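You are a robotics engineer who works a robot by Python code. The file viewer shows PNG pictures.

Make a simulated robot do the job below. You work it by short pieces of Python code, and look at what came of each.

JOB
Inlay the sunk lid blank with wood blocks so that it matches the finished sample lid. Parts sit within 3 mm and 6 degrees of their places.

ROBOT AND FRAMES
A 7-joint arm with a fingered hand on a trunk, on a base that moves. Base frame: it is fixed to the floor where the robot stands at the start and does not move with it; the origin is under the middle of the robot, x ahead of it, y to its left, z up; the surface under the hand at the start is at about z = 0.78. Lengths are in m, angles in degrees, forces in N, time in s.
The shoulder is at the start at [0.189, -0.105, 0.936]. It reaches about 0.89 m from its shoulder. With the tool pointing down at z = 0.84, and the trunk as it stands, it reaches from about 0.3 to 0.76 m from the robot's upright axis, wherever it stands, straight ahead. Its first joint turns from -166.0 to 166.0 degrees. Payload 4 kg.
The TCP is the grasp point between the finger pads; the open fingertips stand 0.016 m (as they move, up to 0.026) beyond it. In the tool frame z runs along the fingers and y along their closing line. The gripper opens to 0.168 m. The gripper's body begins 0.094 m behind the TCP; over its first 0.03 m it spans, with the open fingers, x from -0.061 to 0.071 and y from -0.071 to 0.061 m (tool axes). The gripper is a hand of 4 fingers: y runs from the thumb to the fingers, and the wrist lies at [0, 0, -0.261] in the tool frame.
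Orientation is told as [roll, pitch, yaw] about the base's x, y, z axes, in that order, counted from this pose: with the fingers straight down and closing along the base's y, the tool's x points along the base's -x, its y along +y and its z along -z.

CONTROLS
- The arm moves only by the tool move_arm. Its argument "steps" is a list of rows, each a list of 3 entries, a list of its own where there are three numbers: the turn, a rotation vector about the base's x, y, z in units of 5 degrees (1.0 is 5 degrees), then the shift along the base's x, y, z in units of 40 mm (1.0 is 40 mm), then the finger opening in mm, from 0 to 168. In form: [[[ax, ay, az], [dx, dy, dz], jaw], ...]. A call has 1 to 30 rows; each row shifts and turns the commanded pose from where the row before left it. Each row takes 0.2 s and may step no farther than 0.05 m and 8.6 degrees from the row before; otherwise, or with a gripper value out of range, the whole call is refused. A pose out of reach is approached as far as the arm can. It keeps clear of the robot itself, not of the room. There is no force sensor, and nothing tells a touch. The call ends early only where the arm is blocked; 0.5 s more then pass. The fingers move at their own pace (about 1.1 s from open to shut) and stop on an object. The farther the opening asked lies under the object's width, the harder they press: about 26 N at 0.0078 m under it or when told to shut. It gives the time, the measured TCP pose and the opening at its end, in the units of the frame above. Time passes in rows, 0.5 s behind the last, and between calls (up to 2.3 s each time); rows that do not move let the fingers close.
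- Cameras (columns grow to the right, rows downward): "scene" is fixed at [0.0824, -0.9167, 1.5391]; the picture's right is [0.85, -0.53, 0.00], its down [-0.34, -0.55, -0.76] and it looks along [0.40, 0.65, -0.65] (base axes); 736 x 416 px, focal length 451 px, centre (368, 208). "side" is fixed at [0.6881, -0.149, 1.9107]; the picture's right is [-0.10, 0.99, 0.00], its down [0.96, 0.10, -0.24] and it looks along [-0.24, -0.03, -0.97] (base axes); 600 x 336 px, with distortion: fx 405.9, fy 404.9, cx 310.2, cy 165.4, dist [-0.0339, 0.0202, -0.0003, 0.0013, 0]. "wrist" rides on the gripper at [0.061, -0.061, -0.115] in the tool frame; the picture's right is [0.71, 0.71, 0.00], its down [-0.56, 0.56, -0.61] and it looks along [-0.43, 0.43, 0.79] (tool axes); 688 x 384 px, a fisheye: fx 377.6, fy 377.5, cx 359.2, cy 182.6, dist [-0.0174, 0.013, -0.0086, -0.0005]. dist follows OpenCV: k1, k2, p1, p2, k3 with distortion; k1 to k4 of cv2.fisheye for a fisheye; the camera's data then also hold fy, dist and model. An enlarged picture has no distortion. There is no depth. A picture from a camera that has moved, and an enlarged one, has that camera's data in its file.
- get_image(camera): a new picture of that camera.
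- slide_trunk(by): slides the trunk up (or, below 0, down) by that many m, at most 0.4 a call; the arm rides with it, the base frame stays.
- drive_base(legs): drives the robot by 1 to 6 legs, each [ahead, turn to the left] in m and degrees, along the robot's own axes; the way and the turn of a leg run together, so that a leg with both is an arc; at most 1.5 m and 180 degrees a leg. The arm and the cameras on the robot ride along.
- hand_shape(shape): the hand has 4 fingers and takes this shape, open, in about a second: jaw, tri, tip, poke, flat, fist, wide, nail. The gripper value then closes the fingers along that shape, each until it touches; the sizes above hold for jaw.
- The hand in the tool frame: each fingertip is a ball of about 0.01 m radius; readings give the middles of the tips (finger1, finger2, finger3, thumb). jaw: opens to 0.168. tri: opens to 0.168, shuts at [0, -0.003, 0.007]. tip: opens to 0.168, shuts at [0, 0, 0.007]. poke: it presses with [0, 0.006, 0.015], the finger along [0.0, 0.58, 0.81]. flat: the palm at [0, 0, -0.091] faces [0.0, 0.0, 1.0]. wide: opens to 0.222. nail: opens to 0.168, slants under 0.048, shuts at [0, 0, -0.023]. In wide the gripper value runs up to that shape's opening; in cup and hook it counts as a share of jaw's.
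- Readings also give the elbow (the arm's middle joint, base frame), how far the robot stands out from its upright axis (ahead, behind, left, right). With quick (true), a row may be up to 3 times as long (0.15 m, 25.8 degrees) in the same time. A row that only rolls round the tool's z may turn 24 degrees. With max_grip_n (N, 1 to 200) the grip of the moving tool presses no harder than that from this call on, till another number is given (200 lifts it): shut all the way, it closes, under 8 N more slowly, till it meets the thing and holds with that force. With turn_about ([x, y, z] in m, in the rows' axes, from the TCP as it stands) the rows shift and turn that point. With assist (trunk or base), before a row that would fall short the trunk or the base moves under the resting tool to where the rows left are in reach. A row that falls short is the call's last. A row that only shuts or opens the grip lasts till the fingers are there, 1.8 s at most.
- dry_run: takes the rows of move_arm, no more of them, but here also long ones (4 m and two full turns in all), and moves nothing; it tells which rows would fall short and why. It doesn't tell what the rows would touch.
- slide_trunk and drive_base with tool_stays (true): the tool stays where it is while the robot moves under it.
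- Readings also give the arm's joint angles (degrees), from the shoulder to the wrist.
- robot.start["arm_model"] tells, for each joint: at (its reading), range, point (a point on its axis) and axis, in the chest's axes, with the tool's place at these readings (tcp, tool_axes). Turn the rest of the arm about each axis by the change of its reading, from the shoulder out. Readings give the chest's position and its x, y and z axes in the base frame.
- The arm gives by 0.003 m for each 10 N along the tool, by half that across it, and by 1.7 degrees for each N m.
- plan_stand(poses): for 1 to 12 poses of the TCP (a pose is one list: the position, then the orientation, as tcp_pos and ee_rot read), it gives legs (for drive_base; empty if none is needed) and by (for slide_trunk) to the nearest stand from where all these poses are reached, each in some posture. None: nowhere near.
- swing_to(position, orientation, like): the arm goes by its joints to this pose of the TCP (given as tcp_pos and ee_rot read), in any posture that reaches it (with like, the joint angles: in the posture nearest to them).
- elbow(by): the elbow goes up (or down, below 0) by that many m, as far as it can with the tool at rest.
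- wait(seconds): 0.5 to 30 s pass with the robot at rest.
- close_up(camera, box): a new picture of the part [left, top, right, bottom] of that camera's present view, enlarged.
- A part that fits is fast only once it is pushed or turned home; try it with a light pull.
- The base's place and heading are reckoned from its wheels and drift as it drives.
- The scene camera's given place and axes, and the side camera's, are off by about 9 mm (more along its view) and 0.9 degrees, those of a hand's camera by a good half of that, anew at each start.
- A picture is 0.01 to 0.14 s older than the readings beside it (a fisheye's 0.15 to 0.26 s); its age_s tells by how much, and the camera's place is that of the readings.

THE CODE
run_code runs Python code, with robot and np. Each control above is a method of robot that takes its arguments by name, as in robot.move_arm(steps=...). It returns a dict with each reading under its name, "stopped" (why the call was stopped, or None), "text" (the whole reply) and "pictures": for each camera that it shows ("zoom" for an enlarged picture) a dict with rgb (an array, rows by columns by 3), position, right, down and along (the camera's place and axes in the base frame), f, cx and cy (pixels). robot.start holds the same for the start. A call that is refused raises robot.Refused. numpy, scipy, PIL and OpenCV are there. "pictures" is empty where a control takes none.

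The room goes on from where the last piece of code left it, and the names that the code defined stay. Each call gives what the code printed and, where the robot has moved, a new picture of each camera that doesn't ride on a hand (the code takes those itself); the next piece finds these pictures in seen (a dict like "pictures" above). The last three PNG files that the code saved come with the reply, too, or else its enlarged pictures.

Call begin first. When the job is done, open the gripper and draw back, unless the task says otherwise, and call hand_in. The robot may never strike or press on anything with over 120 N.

Request:
begin()

```text
The code runs in /workdir/runs/start0.
time_s: 0.0
tcp_pos: [0.3773, 0.0829, 1.0876]
ee_rot: [-0.1, 0.0, 0.1]
gripper_width: 0.168
shape: jaw
fingertips: [[0.0929, -0.0007, 0.0068], [0.0009, 0.0933, 0.0068], [-0.0928, 0.0004, 0.0071], [0.0005, -0.0927, 0.0075]]
joint angles: [39.0, -83.7, -11.0, 94.4, 0.0, 96.6, -45.3]
elbow: [0.1777, -0.1131, 1.2796]
trunk travel left (down, up): [-0.5, 0.09]
robot x, y, heading: [-0.0009, 0.0004, -0.1]
stands out: [0.483, 0.255, 0.267, 0.267]
chest position: [-0.0002, -0.0008, 1.0155]
chest axes: [[1.0, 0.0, 0.0], [0.0, 1.0, 0.0], [0.0, 0.0, 1.0]]
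at 0 s; pictures: scene, side
```

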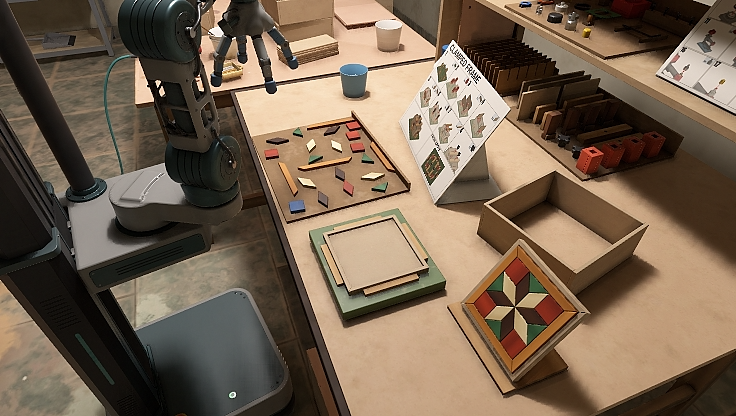

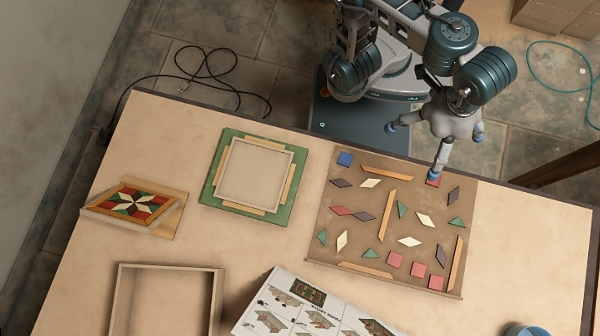

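```python
from PIL import Image
import os
print(robot.start.keys())
print(robot.start['arm_model'])
def save(p,name):
    Image.fromarray(p['rgb']).save(name)
r=robot.close_up(camera='scene',box=[440,230,600,400]); p=r['pictures']['zoom']; print({k:v for k,v in p.items() if k!='rgb'}, p['rgb'].shape); save(p,'a.png'); z_sample=p
r=robot.close_up(camera='side',box=[295,135,485,305]); p=r['pictures']['zoom']; save(p,'b.png'); z_tray=p
r=robot.close_up(camera='side',box=[190,115,320,235]); p=r['pictures']['zoom']; save(p,'c.png'); z_lid=p
```

```text
dict_keys(['stopped', 'text', 'time_s', 'tcp_pos', 'ee_rot', 'gripper_width', 'shape', 'fingertips', 'joint angles', 'elbow', 'trunk travel left (down, up)', 'robot x, y, heading', 'stands out', 'chest position', 'chest axes', 'pictures', 'arm_model'])
{'at': [39.03, -83.68, -11.0, 94.4, -0.05, 96.6, -45.31], 'range': [[-164.0, 164.0], [-135.0, 135.0], [-84.0, 118.0], [2.0, 147.0], [-84.0, 84.0], [-115.0, 115.0], [-172.0, 172.0]], 'point': [[0.06, 0.0, -0.1597], [0.189, -0.1046, -0.0797], [0.189, -0.1046, 0.0001], [0.1785, -0.1149, 0.2644], [0.325, 0.0298, 0.3244], [0.3779, 0.0822, 0.333], [0.3779, 0.0822, 0.263]], 'axis': [[0.0, 0.0, -1.0], [0.0, 0.0, -1.0], [-0.7028, 0.7114, 0.0], [-0.7028, 0.7114, 0.0], [0.0818, 0.0808, -0.9934], [-0.7034, 0.7108, -0.0001], [0.0001, 0.0, -1.0]], 'slides': [False, False, False, False, False, False, False], 'tcp': [0.3779, 0.0822, 0.0722], 'tool_axes': [[-1.0, -0.0002, -0.0001], [-0.0002, 1.0, 0.0], [0.0001, 0.0, -1.0]]}
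{'position': array([ 0.0824, -0.9167,  1.5391]), 'right': array([ 0.8499, -0.527 ,  0.    ]), 'down': array([-0.3412, -0.5502, -0.7621]), 'along': array([ 0.4017,  0.6477, -0.6474]), 'f': 1103.1, 'cx': -4.0, 'cy': -53.8, 'age_s': 0.104} (416, 736, 3)
at 0 s; pictures: a.png, b.png, c.png
```

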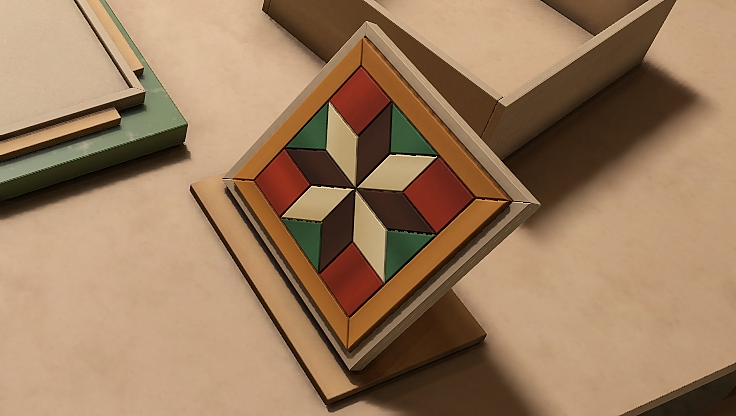

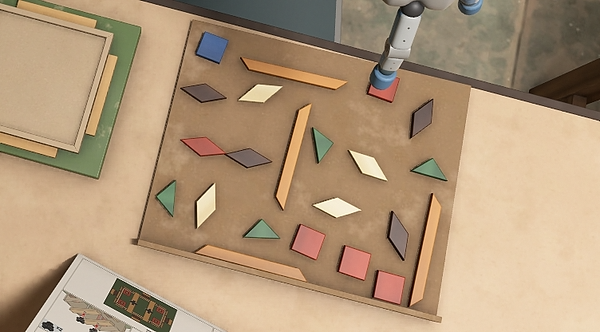

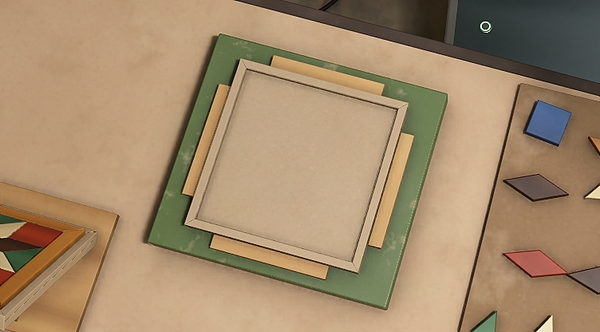

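```python
r=robot.close_up(camera='scene',box=[455,235,595,385]); p=r['pictures']['zoom']; z_sample=p
Image.fromarray(p['rgb'][:,150:590]).resize((1100,1040),Image.LANCZOS).save('a.png')
r=robot.close_up(camera='scene',box=[300,200,455,325]); p=r['pictures']['zoom']; 
Image.fromarray(p['rgb']).resize((1472,832),Image.LANCZOS).save('b.png'); z_lid_sc=p
r=robot.close_up(camera='scene',box=[245,105,420,230]); p=r['pictures']['zoom']; 
Image.fromarray(p['rgb']).resize((1472,832),Image.LANCZOS).save('c.png'); z_tray_sc=p
```

```text
at 0 s; pictures: a.png, b.png, c.png
```

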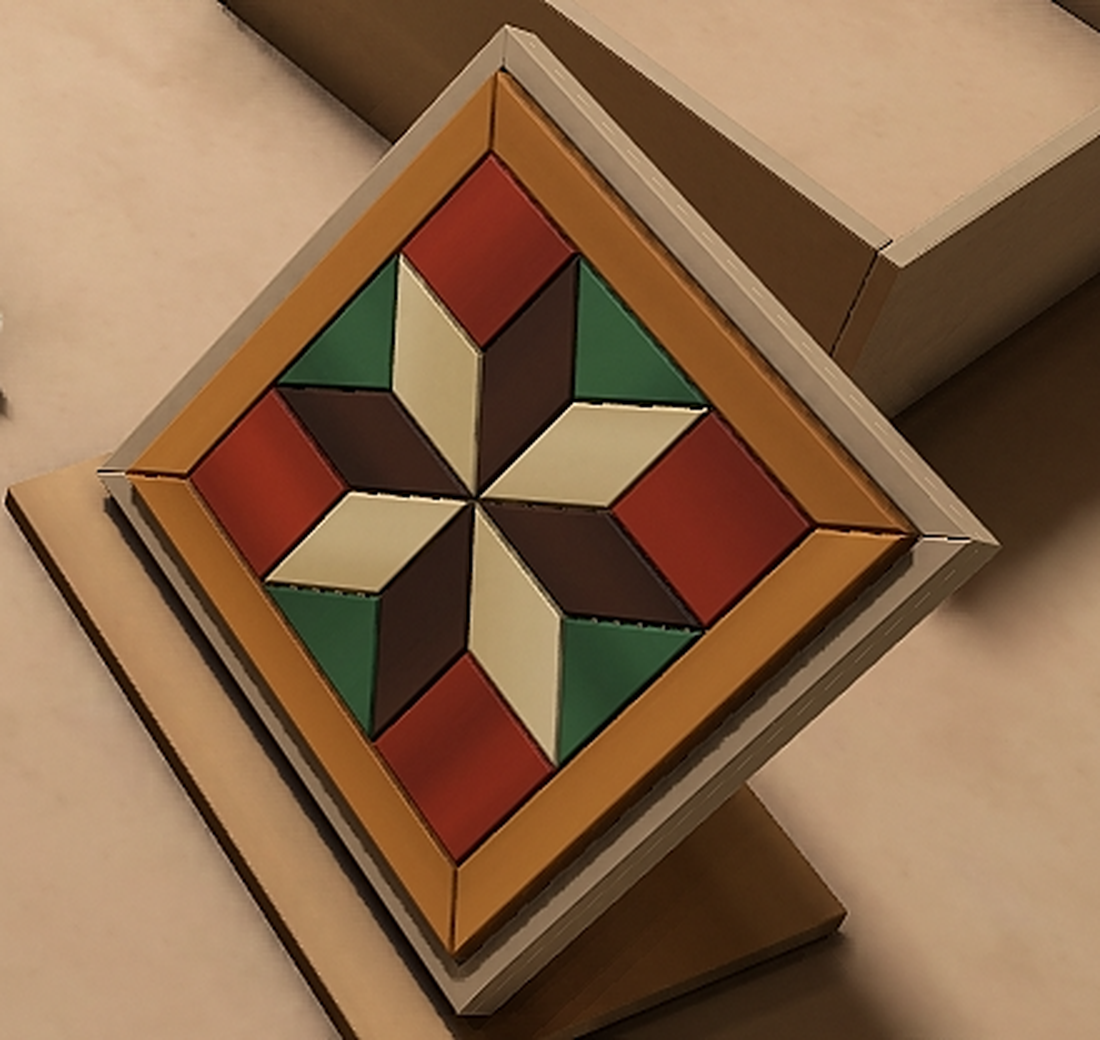

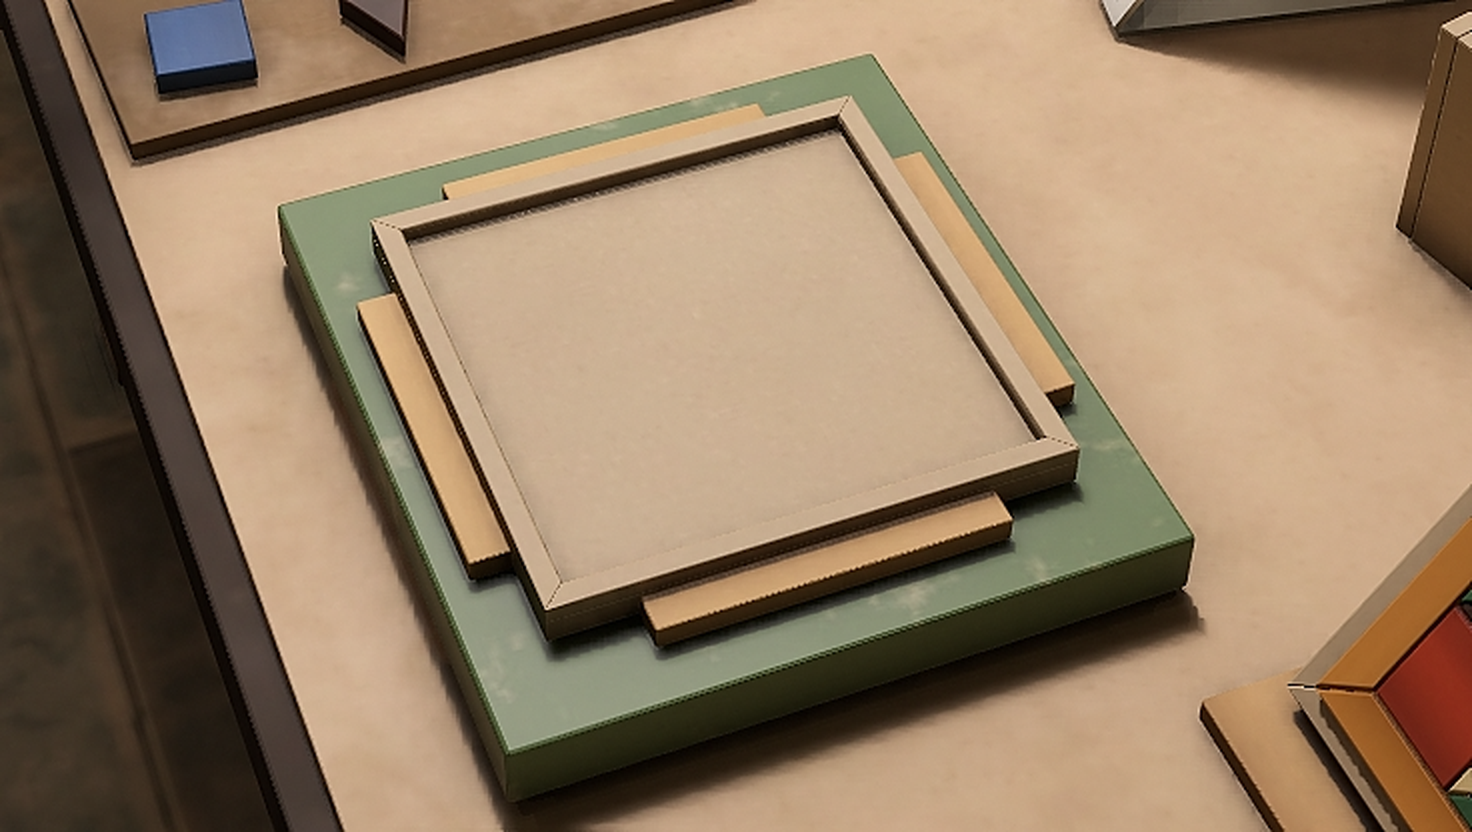

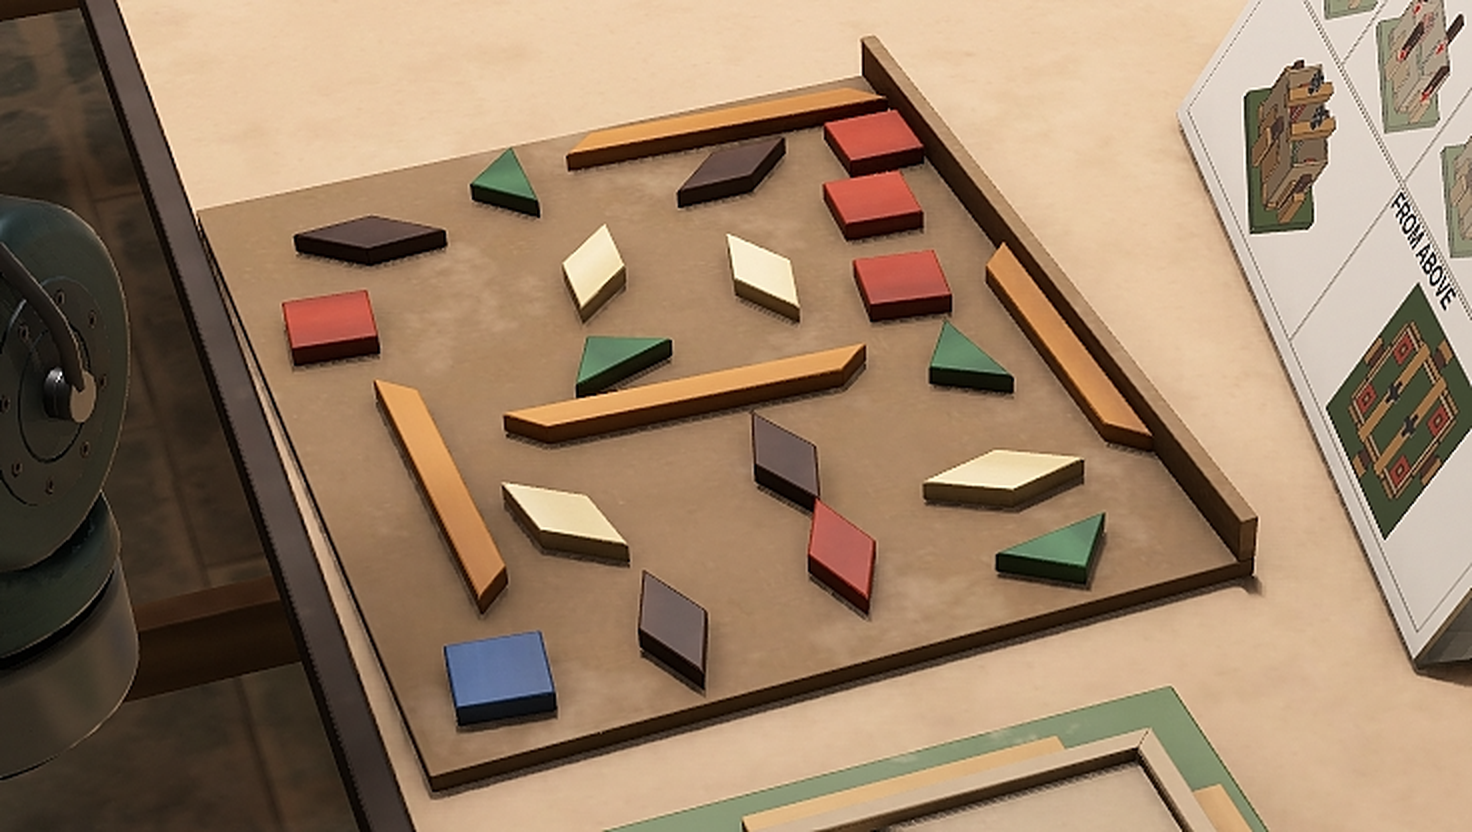

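```python
import cv2, time
from scipy.spatial.transform import Rotation as Rot
r=robot.get_image(camera='wrist'); p=r['pictures']['wrist']; print({k:v for k,v in p.items() if k!='rgb'}); 
Image.fromarray(p['rgb']).resize((1376,768),Image.LANCZOS).save('a.png')
def ray(p,u,v):
    model=p.get('model',None)
    f=p['f']; fy=p.get('fy',f)
    K=np.array([[f,0,p['cx']],[0,fy,p['cy']],[0,0,1.]])
    pt=np.array([[[u,v]]],float)
    if 'dist' in p and p['dist'] is not None:
        if model and 'fish' in str(model):
            xy=cv2.fisheye.undistortPoints(pt,K,np.array(p['dist'],float))[0,0]
        else:
            xy=cv2.undistortPoints(pt,K,np.array(p['dist'],float))[0,0]
    else:
        xy=np.array([(u-p['cx'])/f,(v-p['cy'])/fy])
    d=xy[0]*np.array(p['right'])+xy[1]*np.array(p['down'])+np.array(p['along'])
    return np.array(p['position']),d/np.linalg.norm(d)
def onz(p,u,v,z):
    o,d=ray(p,u,v); return o+d*(z-o[2])/d[2]
def tri(obs):
    A=np.zeros((3,3));b=np.zeros(3)
    rs=[ray(*o) for o in obs]
    for o,d in rs:
        M=np.eye(3)-np.outer(d,d);A+=M;b+=M@o
    X=np.linalg.solve(A,b)
    return X,[round(float(np.linalg.norm(np.cross(X-o,d)))*1000,2) for o,d in rs]
for a,b in [((246,69),(401,230)),((398,108),(840,113)),((353,263),(1044,437)),((195,219),(560,582))]:
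    pass
side=[(246,69),(398,108),(353,263),(195,219)]
sc=[(560,582),(401,230),(840,113),(1044,437)]
for a,b in zip(side,sc):
    print(tri([(z_lid,*a),(z_lid_sc,b[0]/2,b[1]/2)]))
print({k:v for k,v in robot.start['pictures']['side'].items() if k!='rgb'})
```

```text
{'position': array([0.3167, 0.0222, 1.2043]), 'right': array([-0.7065,  0.7077, -0.0027]), 'down': array([0.5572, 0.5587, 0.6143]), 'along': array([ 0.4363,  0.4325, -0.789 ]), 'f': 377.6, 'cx': 359.2, 'cy': 182.6, 'fy': 377.5, 'dist': array([-0.0174,  0.013 , -0.0086, -0.0005]), 'model': 'fisheye', 'age_s': 0.207}
(array([ 0.36502328, -0.39481966,  0.82453142]), [0.52, 0.52])
(array([ 0.39287606, -0.2361259 ,  0.83002732]), [2.06, 2.06])
(array([ 0.55387479, -0.26289811,  0.82848305]), [3.72, 3.72])
(array([ 0.52516979, -0.42338315,  0.8238101 ]), [2.54, 2.54])
{'position': array([ 0.6881, -0.149 ,  1.9107]), 'right': array([-0.1035,  0.9946,  0.    ]), 'down': array([ 0.9646,  0.1004, -0.244 ]), 'along': array([-0.2427, -0.0253, -0.9698]), 'f': 405.9, 'cx': 310.2, 'cy': 165.4, 'fy': 404.9, 'dist': array([-0.0339,  0.0202, -0.0003,  0.0013,  0.    ]), 'model': 'radial', 'age_s': 0.112}
at 0 s; pictures: a.png
```

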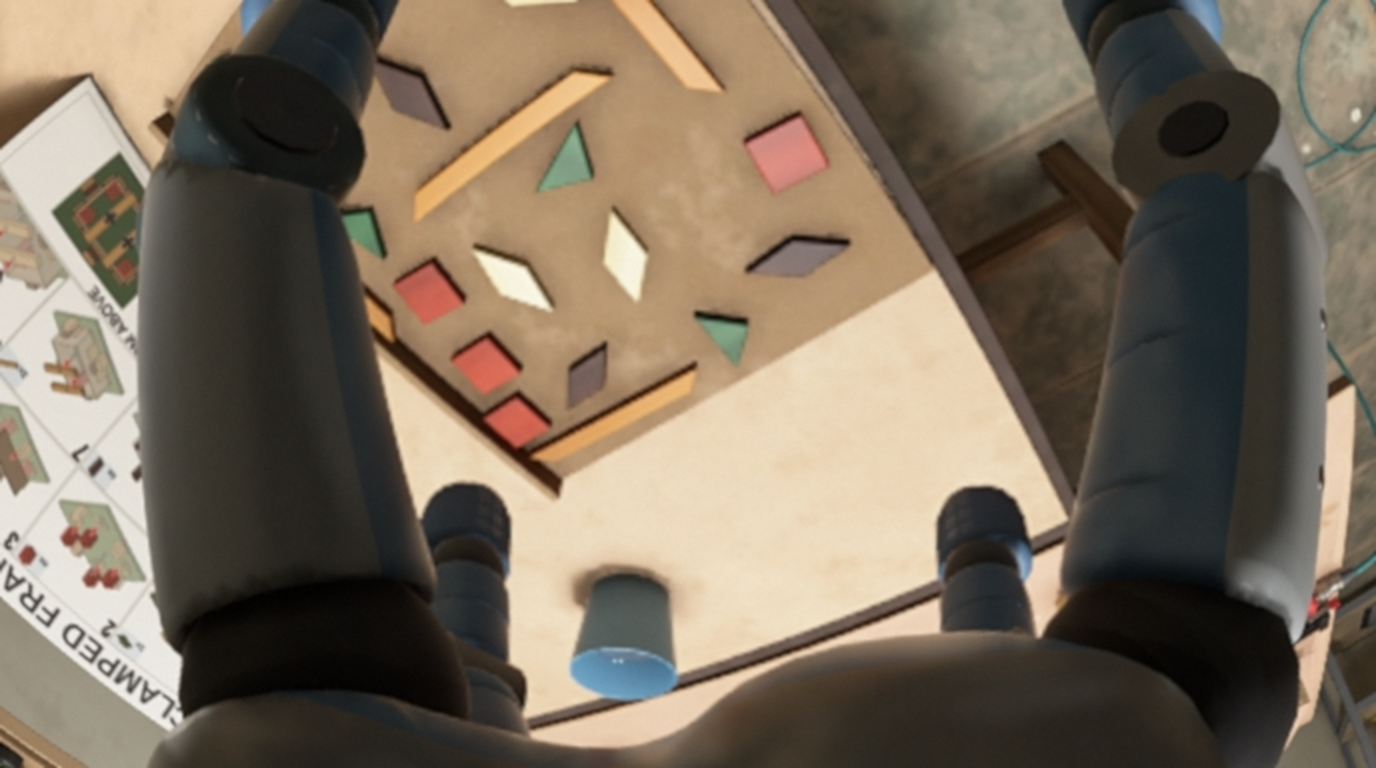

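```python
import datetime
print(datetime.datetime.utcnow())
R0=np.diag([-1.,1.,-1.])
S={'r':robot.start}
def Rof(e): return Rot.from_euler('xyz',e,degrees=True).as_matrix()@R0
def upd(r):
    if 'tcp_pos' in r: S['r']=r
    return r
r=upd(robot.hand_shape(shape='nail')); print(r['text'])
r=robot.get_image(camera='wrist'); print(r['text']); print(r.keys()); Image.fromarray(r['pictures']['wrist']['rgb']).resize((1376,768),Image.LANCZOS).save('a.png')
for j in (60,48,35,25,15):
    r=upd(robot.move_arm(steps=[[[0,0,0],[0,0,0],j]]*2)); print(j,r['gripper_width'],r['fingertips'],r['tcp_pos'],r['time_s'])
    if j==25:
        q=robot.get_image(camera='wrist'); Image.fromarray(q['pictures']['wrist']['rgb']).resize((1376,768),Image.LANCZOS).save('b.png')
        q=robot.close_up(camera='scene',box=[190,0,320,110]); Image.fromarray(q['pictures']['zoom']['rgb']).resize((1472,832),Image.LANCZOS).save('c.png')
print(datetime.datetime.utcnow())
```

```text
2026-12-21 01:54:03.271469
time_s: 0.9
tcp_pos: [0.3773, 0.0829, 1.0876]
ee_rot: [-0.1, 0.0, 0.1]
gripper_width: 0.168
shape: nail
fingertips: [[0.1198, 0.0001, -0.0098], [0.0009, 0.0933, 0.0068], [-0.119, -0.0007, -0.0103], [0.0005, -0.0927, 0.0075]]
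joint angles: [39.0, -83.7, -11.0, 94.4, 0.0, 96.6, -45.3]
elbow: [0.1777, -0.1131, 1.2796]
trunk travel left (down, up): [-0.5, 0.09]
robot x, y, heading: [-0.0009, 0.0004, -0.1]
stands out: [0.512, 0.255, 0.267, 0.267]
chest position: [-0.0002, -0.0008, 1.0155]
chest axes: [[1.0, 0.0, 0.0], [0.0, 1.0, 0.0], [0.0, 0.0, 1.0]]
taken
dict_keys(['stopped', 'text', 'taken', 'pictures'])
60 0.0607 [[0.122, -0.0006, -0.0118], [0.0002, 0.0377, -0.0069], [-0.1231, 0.0004, -0.0115], [-0.0003, -0.0368, -0.0092]] [0.3773, 0.0829, 1.0876] 3.2
48 0.0482 [[0.1246, 0.0006, -0.0127], [0.0, 0.0332, -0.0229], [-0.1234, -0.0005, -0.0129], [0.0001, -0.0331, -0.0225]] [0.3773, 0.0829, 1.0876] 4.4
35 0.0346 [[0.1226, 0.0005, -0.012], [0.0005, 0.0261, -0.0232], [-0.1231, 0.0004, -0.0126], [0.0001, -0.027, -0.023]] [0.3773, 0.0829, 1.0876] 5.5
25 0.025 [[0.1234, -0.0002, -0.0128], [0.0001, 0.0224, -0.0239], [-0.1244, -0.0003, -0.0113], [0.0002, -0.0218, -0.0234]] [0.3773, 0.0829, 1.0876] 6.8
15 0.0153 [[0.1241, -0.0002, -0.0124], [-0.0006, 0.0162, -0.0251], [-0.123, -0.0009, -0.0125], [-0.0004, -0.0164, -0.0243]] [0.3773, 0.0829, 1.0876] 7.7
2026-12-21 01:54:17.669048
at 8 s; pictures: scene, side, a.png, b.png, c.png
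```

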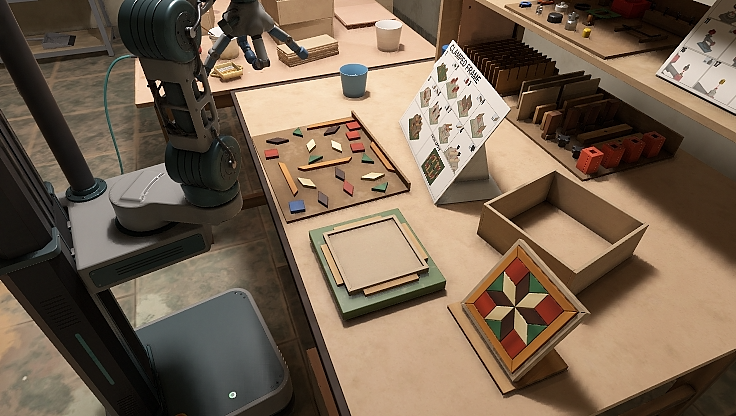

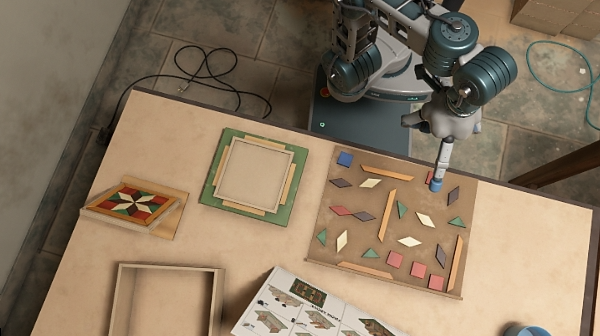

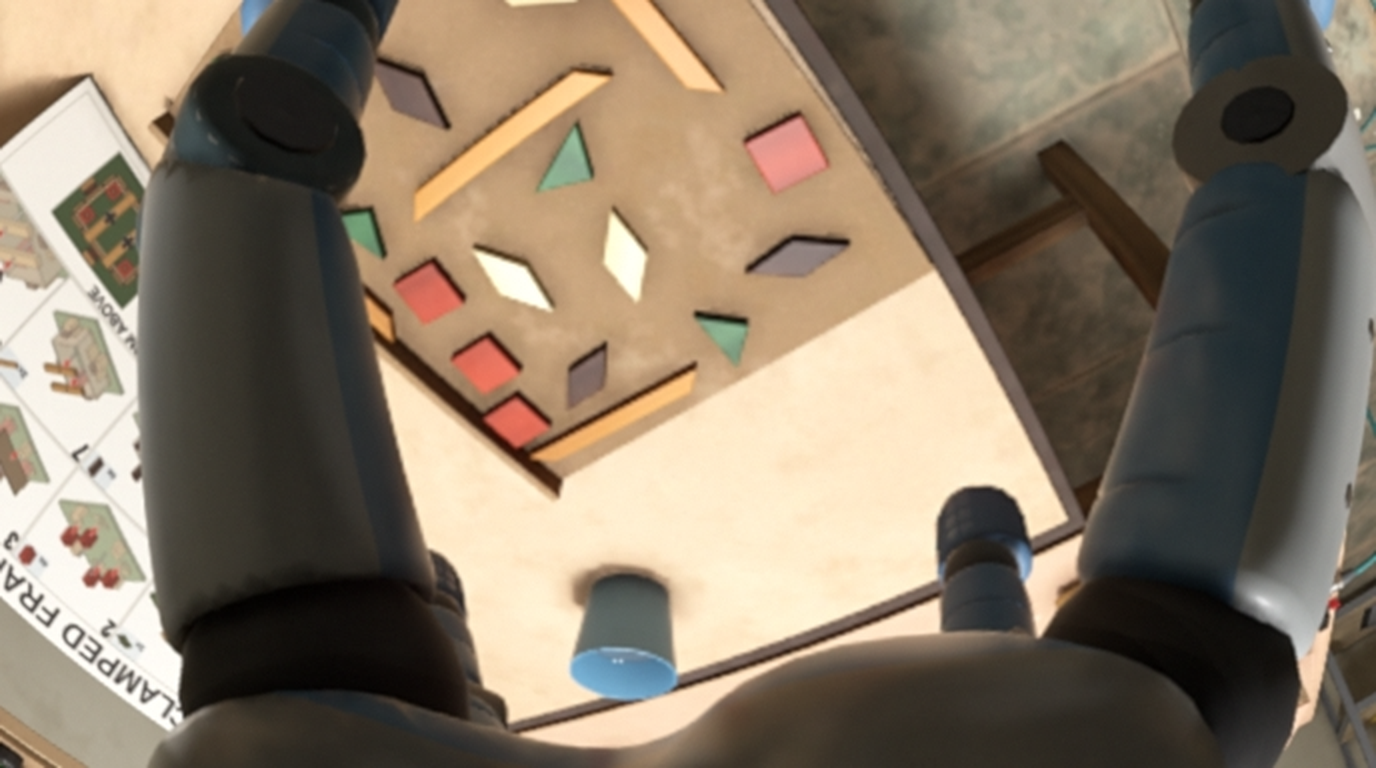

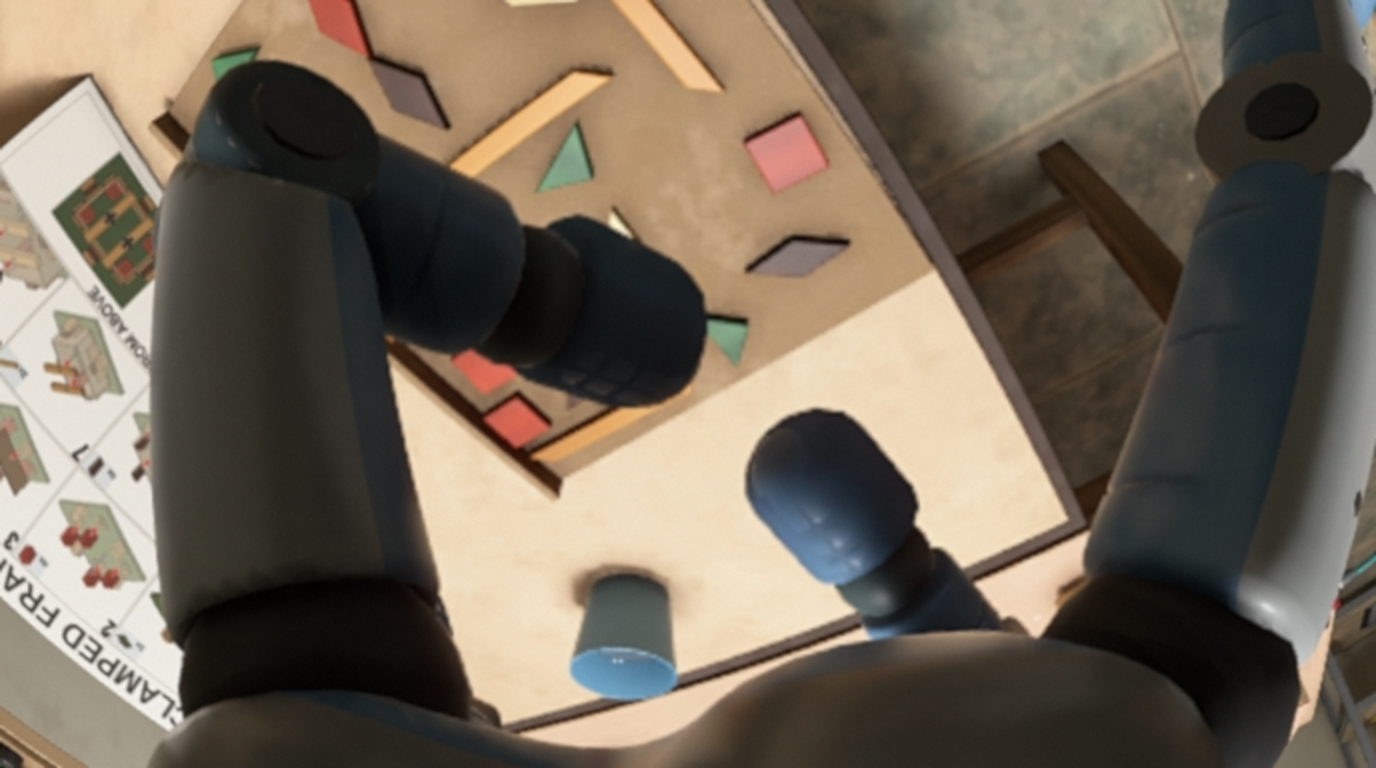

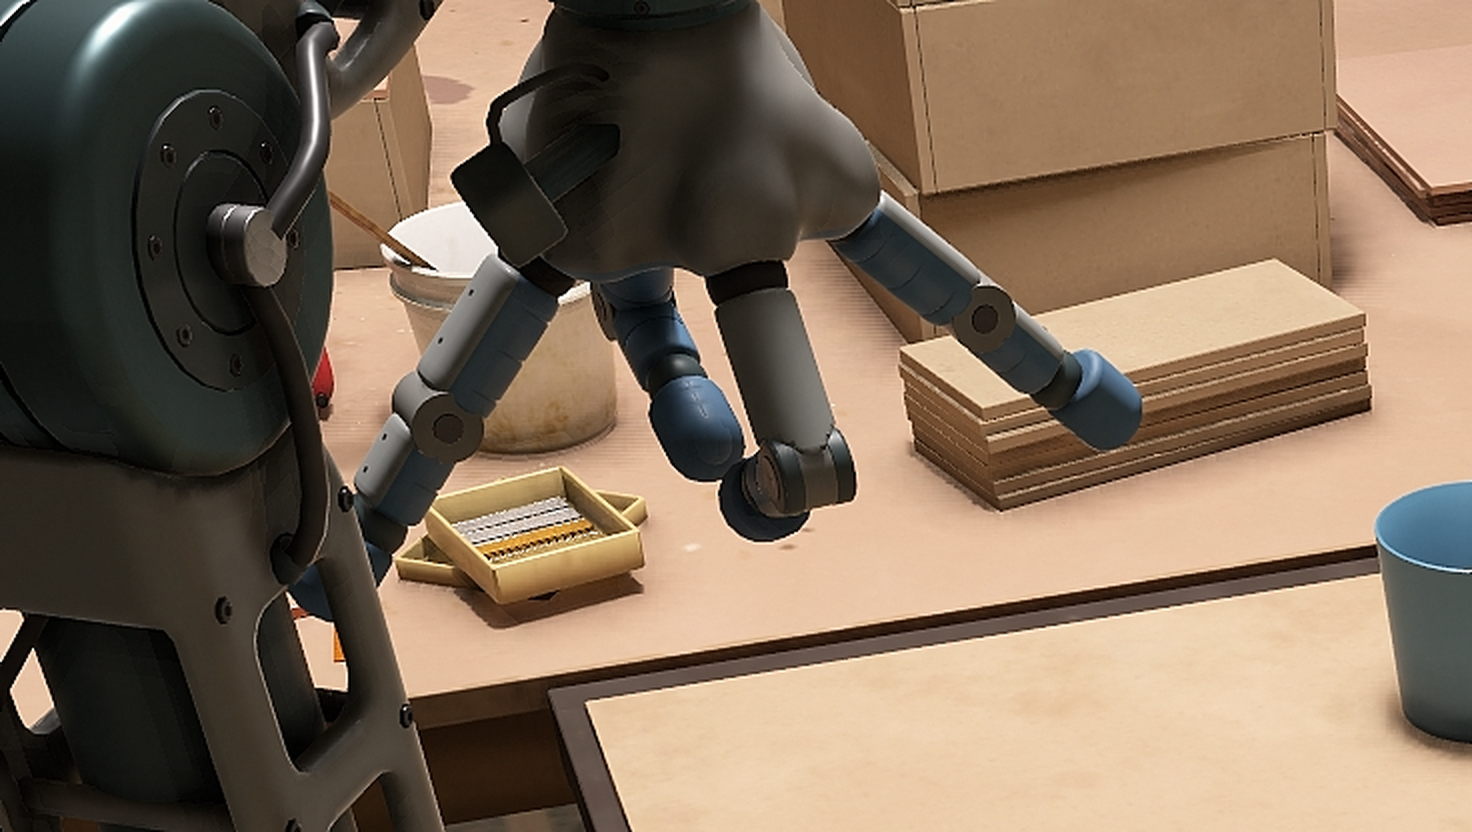

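```python
r=upd(robot.hand_shape(shape='tip')); print(r['text'])
for j in (100,60,48,35,25,15,0):
    r=upd(robot.move_arm(steps=[[[0,0,0],[0,0,0],j]]*2)); print(j,r['gripper_width'],r['fingertips'],r['tcp_pos'],r['time_s'])
    if j==35:
        q=robot.get_image(camera='wrist'); Image.fromarray(q['pictures']['wrist']['rgb']).resize((1376,768),Image.LANCZOS).save('a.png')
        q=robot.close_up(camera='wrist',box=[230,100,490,260]); Image.fromarray(q['pictures']['zoom']['rgb']).resize((1376,768),Image.LANCZOS).save('b.png'); print({k:v for k,v in q['pictures']['zoom'].items() if k!='rgb'})
        q=robot.close_up(camera='scene',box=[200,20,320,100]); Image.fromarray(q['pictures']['zoom']['rgb']).resize((1472,832),Image.LANCZOS).save('c.png')
print(r['pictures'].keys())
```

```text
time_s: 8.6
tcp_pos: [0.3773, 0.0829, 1.0876]
ee_rot: [-0.1, 0.0, 0.1]
gripper_width: 0.1668
shape: tip
fingertips: [[0.1235, 0.0005, -0.0137], [-0.0006, 0.091, 0.0079], [-0.1238, -0.0002, -0.0135], [-0.0006, -0.0928, 0.0072]]
joint angles: [39.0, -83.7, -11.0, 94.4, 0.0, 96.6, -45.3]
elbow: [0.1777, -0.1131, 1.2796]
trunk travel left (down, up): [-0.5, 0.09]
robot x, y, heading: [-0.0009, 0.0004, -0.1]
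stands out: [0.515, 0.255, 0.267, 0.267]
chest position: [-0.0002, -0.0008, 1.0155]
chest axes: [[1.0, 0.0, 0.0], [0.0, 1.0, 0.0], [0.0, 0.0, 1.0]]
100 0.101 [[0.1235, 0.0005, -0.0137], [0.0007, 0.0602, 0.0069], [-0.1238, -0.0002, -0.0135], [0.0002, -0.0603, 0.0067]] [0.3773, 0.0829, 1.0876] 10.2
60 0.0589 [[0.1235, 0.0005, -0.0137], [0.0012, 0.0398, 0.0075], [-0.1238, -0.0002, -0.0135], [0.0, -0.0388, 0.0071]] [0.3773, 0.0829, 1.0876] 11.8
48 0.0485 [[0.1235, 0.0005, -0.0137], [-0.0002, 0.0336, 0.0069], [-0.1238, -0.0002, -0.0135], [0.0001, -0.0334, 0.0065]] [0.3773, 0.0829, 1.0876] 12.8
35 0.0337 [[0.1227, -0.0003, -0.012], [-0.0001, 0.0259, 0.0068], [-0.1229, 0.0003, -0.0121], [-0.0001, -0.0262, 0.0071]] [0.3773, 0.0829, 1.0876] 14.0
{'position': array([0.3167, 0.0222, 1.2043]), 'right': array([-0.7066,  0.7077, -0.0027]), 'down': array([0.5572, 0.5587, 0.6143]), 'along': array([ 0.4363,  0.4325, -0.789 ]), 'f': 940.7, 'cx': 341.6, 'cy': 351.0, 'age_s': 0.235}
25 0.0251 [[0.1241, -0.0006, -0.0127], [0.0001, 0.0218, 0.0054], [-0.1235, 0.0, -0.0134], [0.0001, -0.0223, 0.008]] [0.3773, 0.0829, 1.0876] 15.2
15 0.0153 [[0.1219, -0.0001, -0.0111], [0.0001, 0.0132, 0.0057], [-0.1211, 0.0004, -0.0113], [-0.0009, -0.0144, 0.0058]] [0.3773, 0.0829, 1.0876] 16.2
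0 0.0 [[0.1138, 0.0001, -0.0053], [0.0003, 0.0058, 0.0057], [-0.1137, 0.0007, -0.0046], [-0.0006, -0.006, 0.0057]] [0.3773, 0.0829, 1.0876] 17.6
dict_keys([])
at 18 s; pictures: scene, side, a.png, b.png, c.png
```

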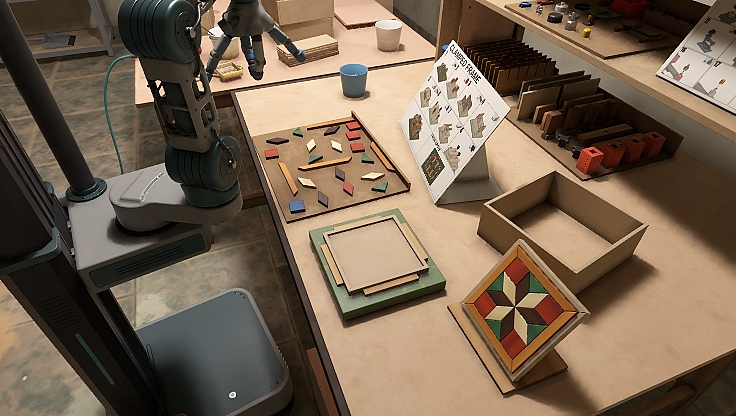

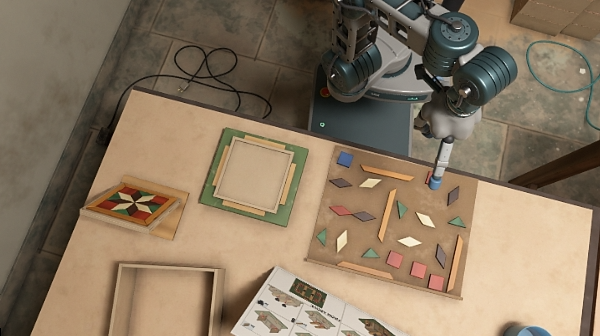

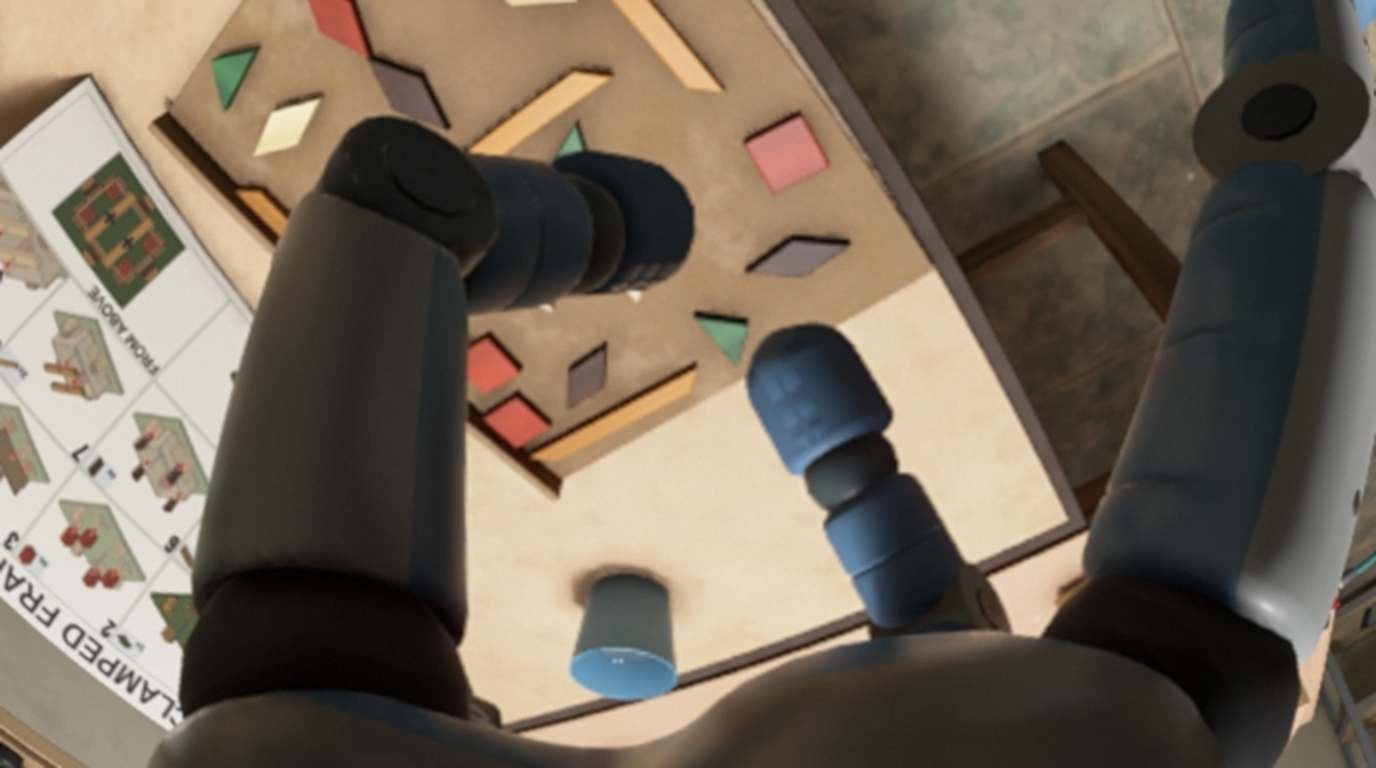

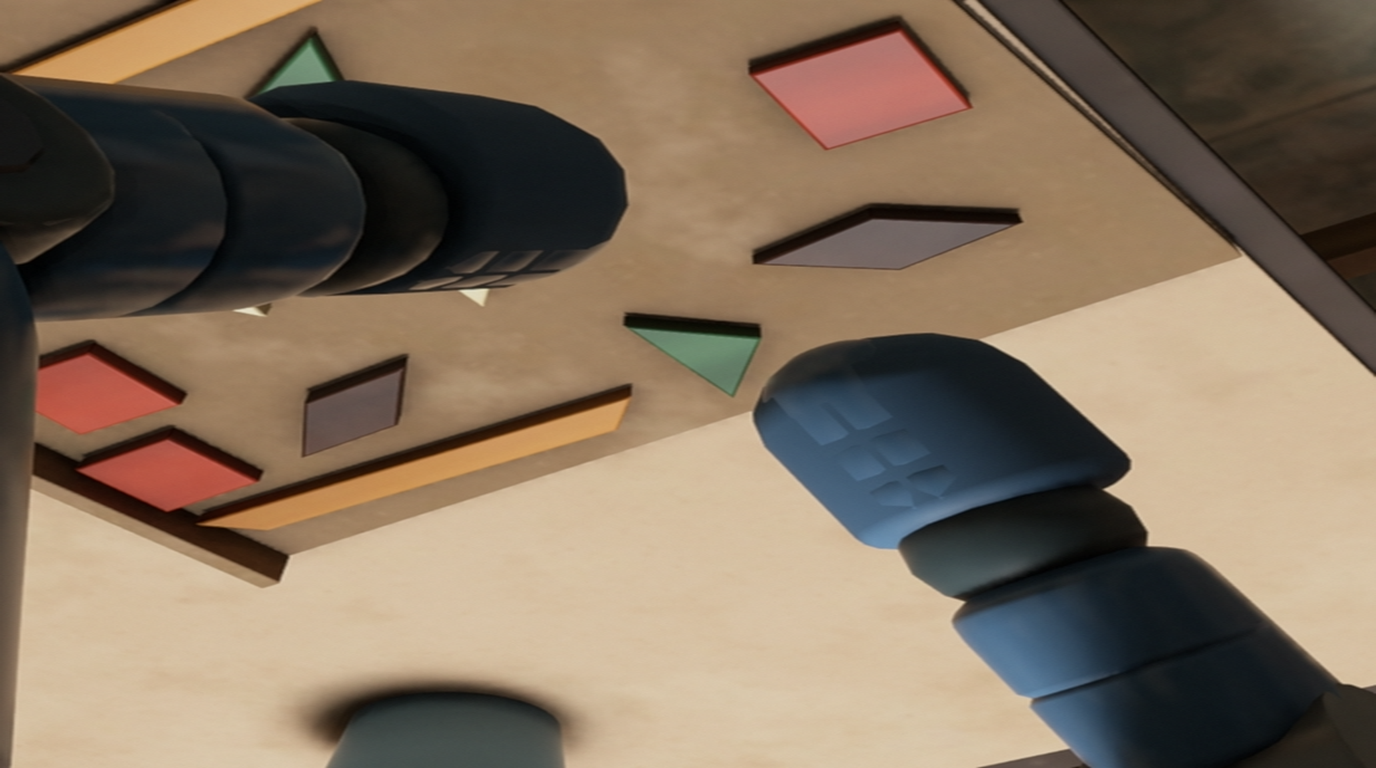

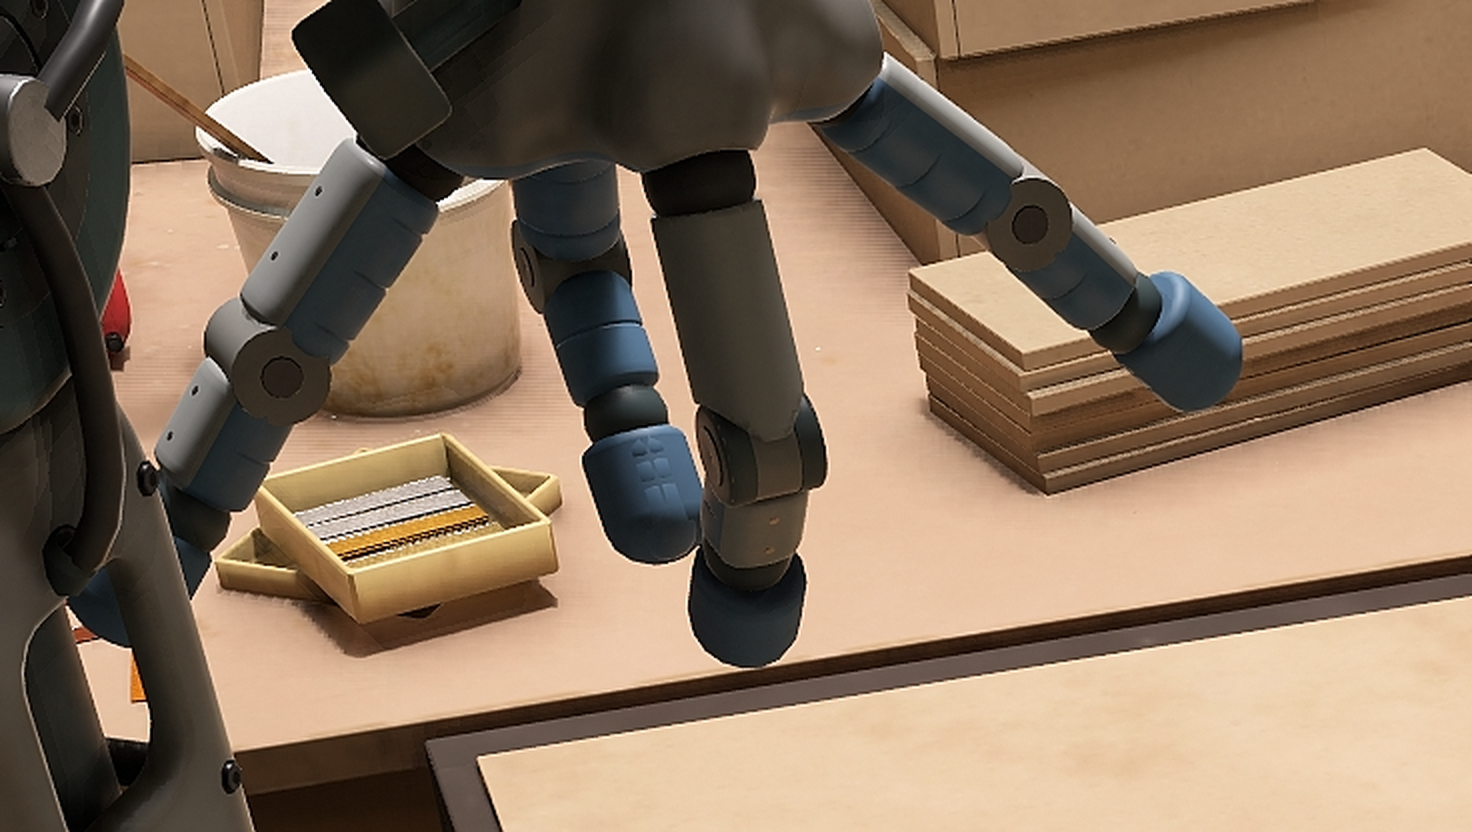

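```python
sd=robot.start['pictures']['side']; scn=robot.start['pictures']['scene']
print(q['pictures']['zoom']['rgb'].shape)
print('tray corners')
for a,b in [((191,20),(432,778)),((470,86),(200,210)),((133,239),(1257,520)),((441,317),(875,37))]:
    print(tri([(z_tray,*a),(z_tray_sc,b[0]/2,b[1]/2)]))
print('card bottom')
print(tri([(z_tray,78,254),(z_tray_sc,1418/2,660/2)]))
print(onz(scn,399,122,0.785), onz(scn,436,204,0.785))
for uv in [(452,40),(511,108)]:
    o,d=ray(scn,*uv); print([ (o+d*(z-o[2])/d[2]).round(3) for z in (0.95,1.0,1.05)])
print('sample',tri([(sd,79,213),(scn,587,312)]),tri([(sd,180,201),(scn,520,239)]),tri([(sd,150,232),(scn,520,239)]))
def rows_to(p0,Ra,p1,Rb,jaw,step=0.04,ang=8.0,n=None):
    rv=Rot.from_matrix(Rb@Ra.T).as_rotvec(degrees=True); dp=np.array(p1)-np.array(p0)
    if n is None: n=max(1,int(np.ceil(max(np.linalg.norm(dp)/step,np.linalg.norm(rv)/ang)-1e-9)))
    return [[(rv/n/5).tolist(),(dp/n/0.04).tolist(),float(jaw)] for _ in range(n)]
def Ryaw(y): return Rof([0,0,y])
p0=np.array(S['r']['tcp_pos']);Ra=Rof(S['r']['ee_rot'])
for tgt in [(0.46,-0.33,0.84),(0.38,-0.40,0.83),(0.55,-0.42,0.83),(0.35,0.2,0.8),(0.62,0.15,0.8),(0.35,-0.1,0.8)]:
    d=robot.dry_run(steps=rows_to(p0,Ra,tgt,Ryaw(0),40,n=4)); print(tgt,d['text'])
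```

```text
(416, 736, 3)
tray corners
(array([ 0.34443721, -0.11628688,  0.79961387]), [0.69, 0.69])
(array([0.40749055, 0.28747558, 0.81269404]), [3.03, 3.03])
(array([ 0.67112563, -0.17036752,  0.8230229 ]), [5.38, 5.38])
(array([0.73189115, 0.23844306, 0.83275254]), [9.51, 9.51])
card bottom
(array([ 0.69793603, -0.24412423,  0.79138307]), [4.73, 4.73])
[0.87138521 0.15947672 0.785     ] [ 0.709715   -0.24211371  0.785     ]
[array([1.196, 0.307, 0.95 ]), array([1.102, 0.203, 1.   ]), array([1.007, 0.099, 1.05 ])]
[array([ 1.002, -0.175,  0.95 ]), array([ 0.924, -0.238,  1.   ]), array([ 0.846, -0.301,  1.05 ])]
sample (array([ 0.62169145, -0.72224165,  0.93528414]), [0.48, 0.48]) (array([ 0.60103981, -0.51820404,  0.94785677]), [52.78, 52.78]) (array([ 0.65085708, -0.54216772,  0.93640601]), [4.42, 4.42])
(0.46, -0.33, 0.84) every row is in reach
fingertips at the last pose, as now bent (base frame): [[0.347, -0.33, 0.846], [0.461, -0.325, 0.835], [0.575, -0.331, 0.846], [0.461, -0.337, 0.835]]
(0.38, -0.4, 0.83) every row is in reach
fingertips at the last pose, as now bent (base frame): [[0.267, -0.4, 0.836], [0.381, -0.395, 0.825], [0.495, -0.401, 0.836], [0.381, -0.407, 0.825]]
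(0.55, -0.42, 0.83) every row is in reach
fingertips at the last pose, as now bent (base frame): [[0.437, -0.42, 0.836], [0.551, -0.415, 0.825], [0.665, -0.421, 0.836], [0.551, -0.427, 0.825]]
(0.35, 0.2, 0.8) every row is in reach
fingertips at the last pose, as now bent (base frame): [[0.237, 0.2, 0.806], [0.351, 0.205, 0.795], [0.465, 0.199, 0.806], [0.351, 0.193, 0.795]]
(0.62, 0.15, 0.8) every row is in reach
fingertips at the last pose, as now bent (base frame): [[0.507, 0.15, 0.806], [0.621, 0.155, 0.795], [0.735, 0.149, 0.806], [0.621, 0.143, 0.795]]
(0.35, -0.1, 0.8) every row is in reach
fingertips at the last pose, as now bent (base frame): [[0.237, -0.1, 0.806], [0.351, -0.095, 0.795], [0.465, -0.101, 0.806], [0.351, -0.107, 0.795]]
at 18 s; pictures: scene, side
```

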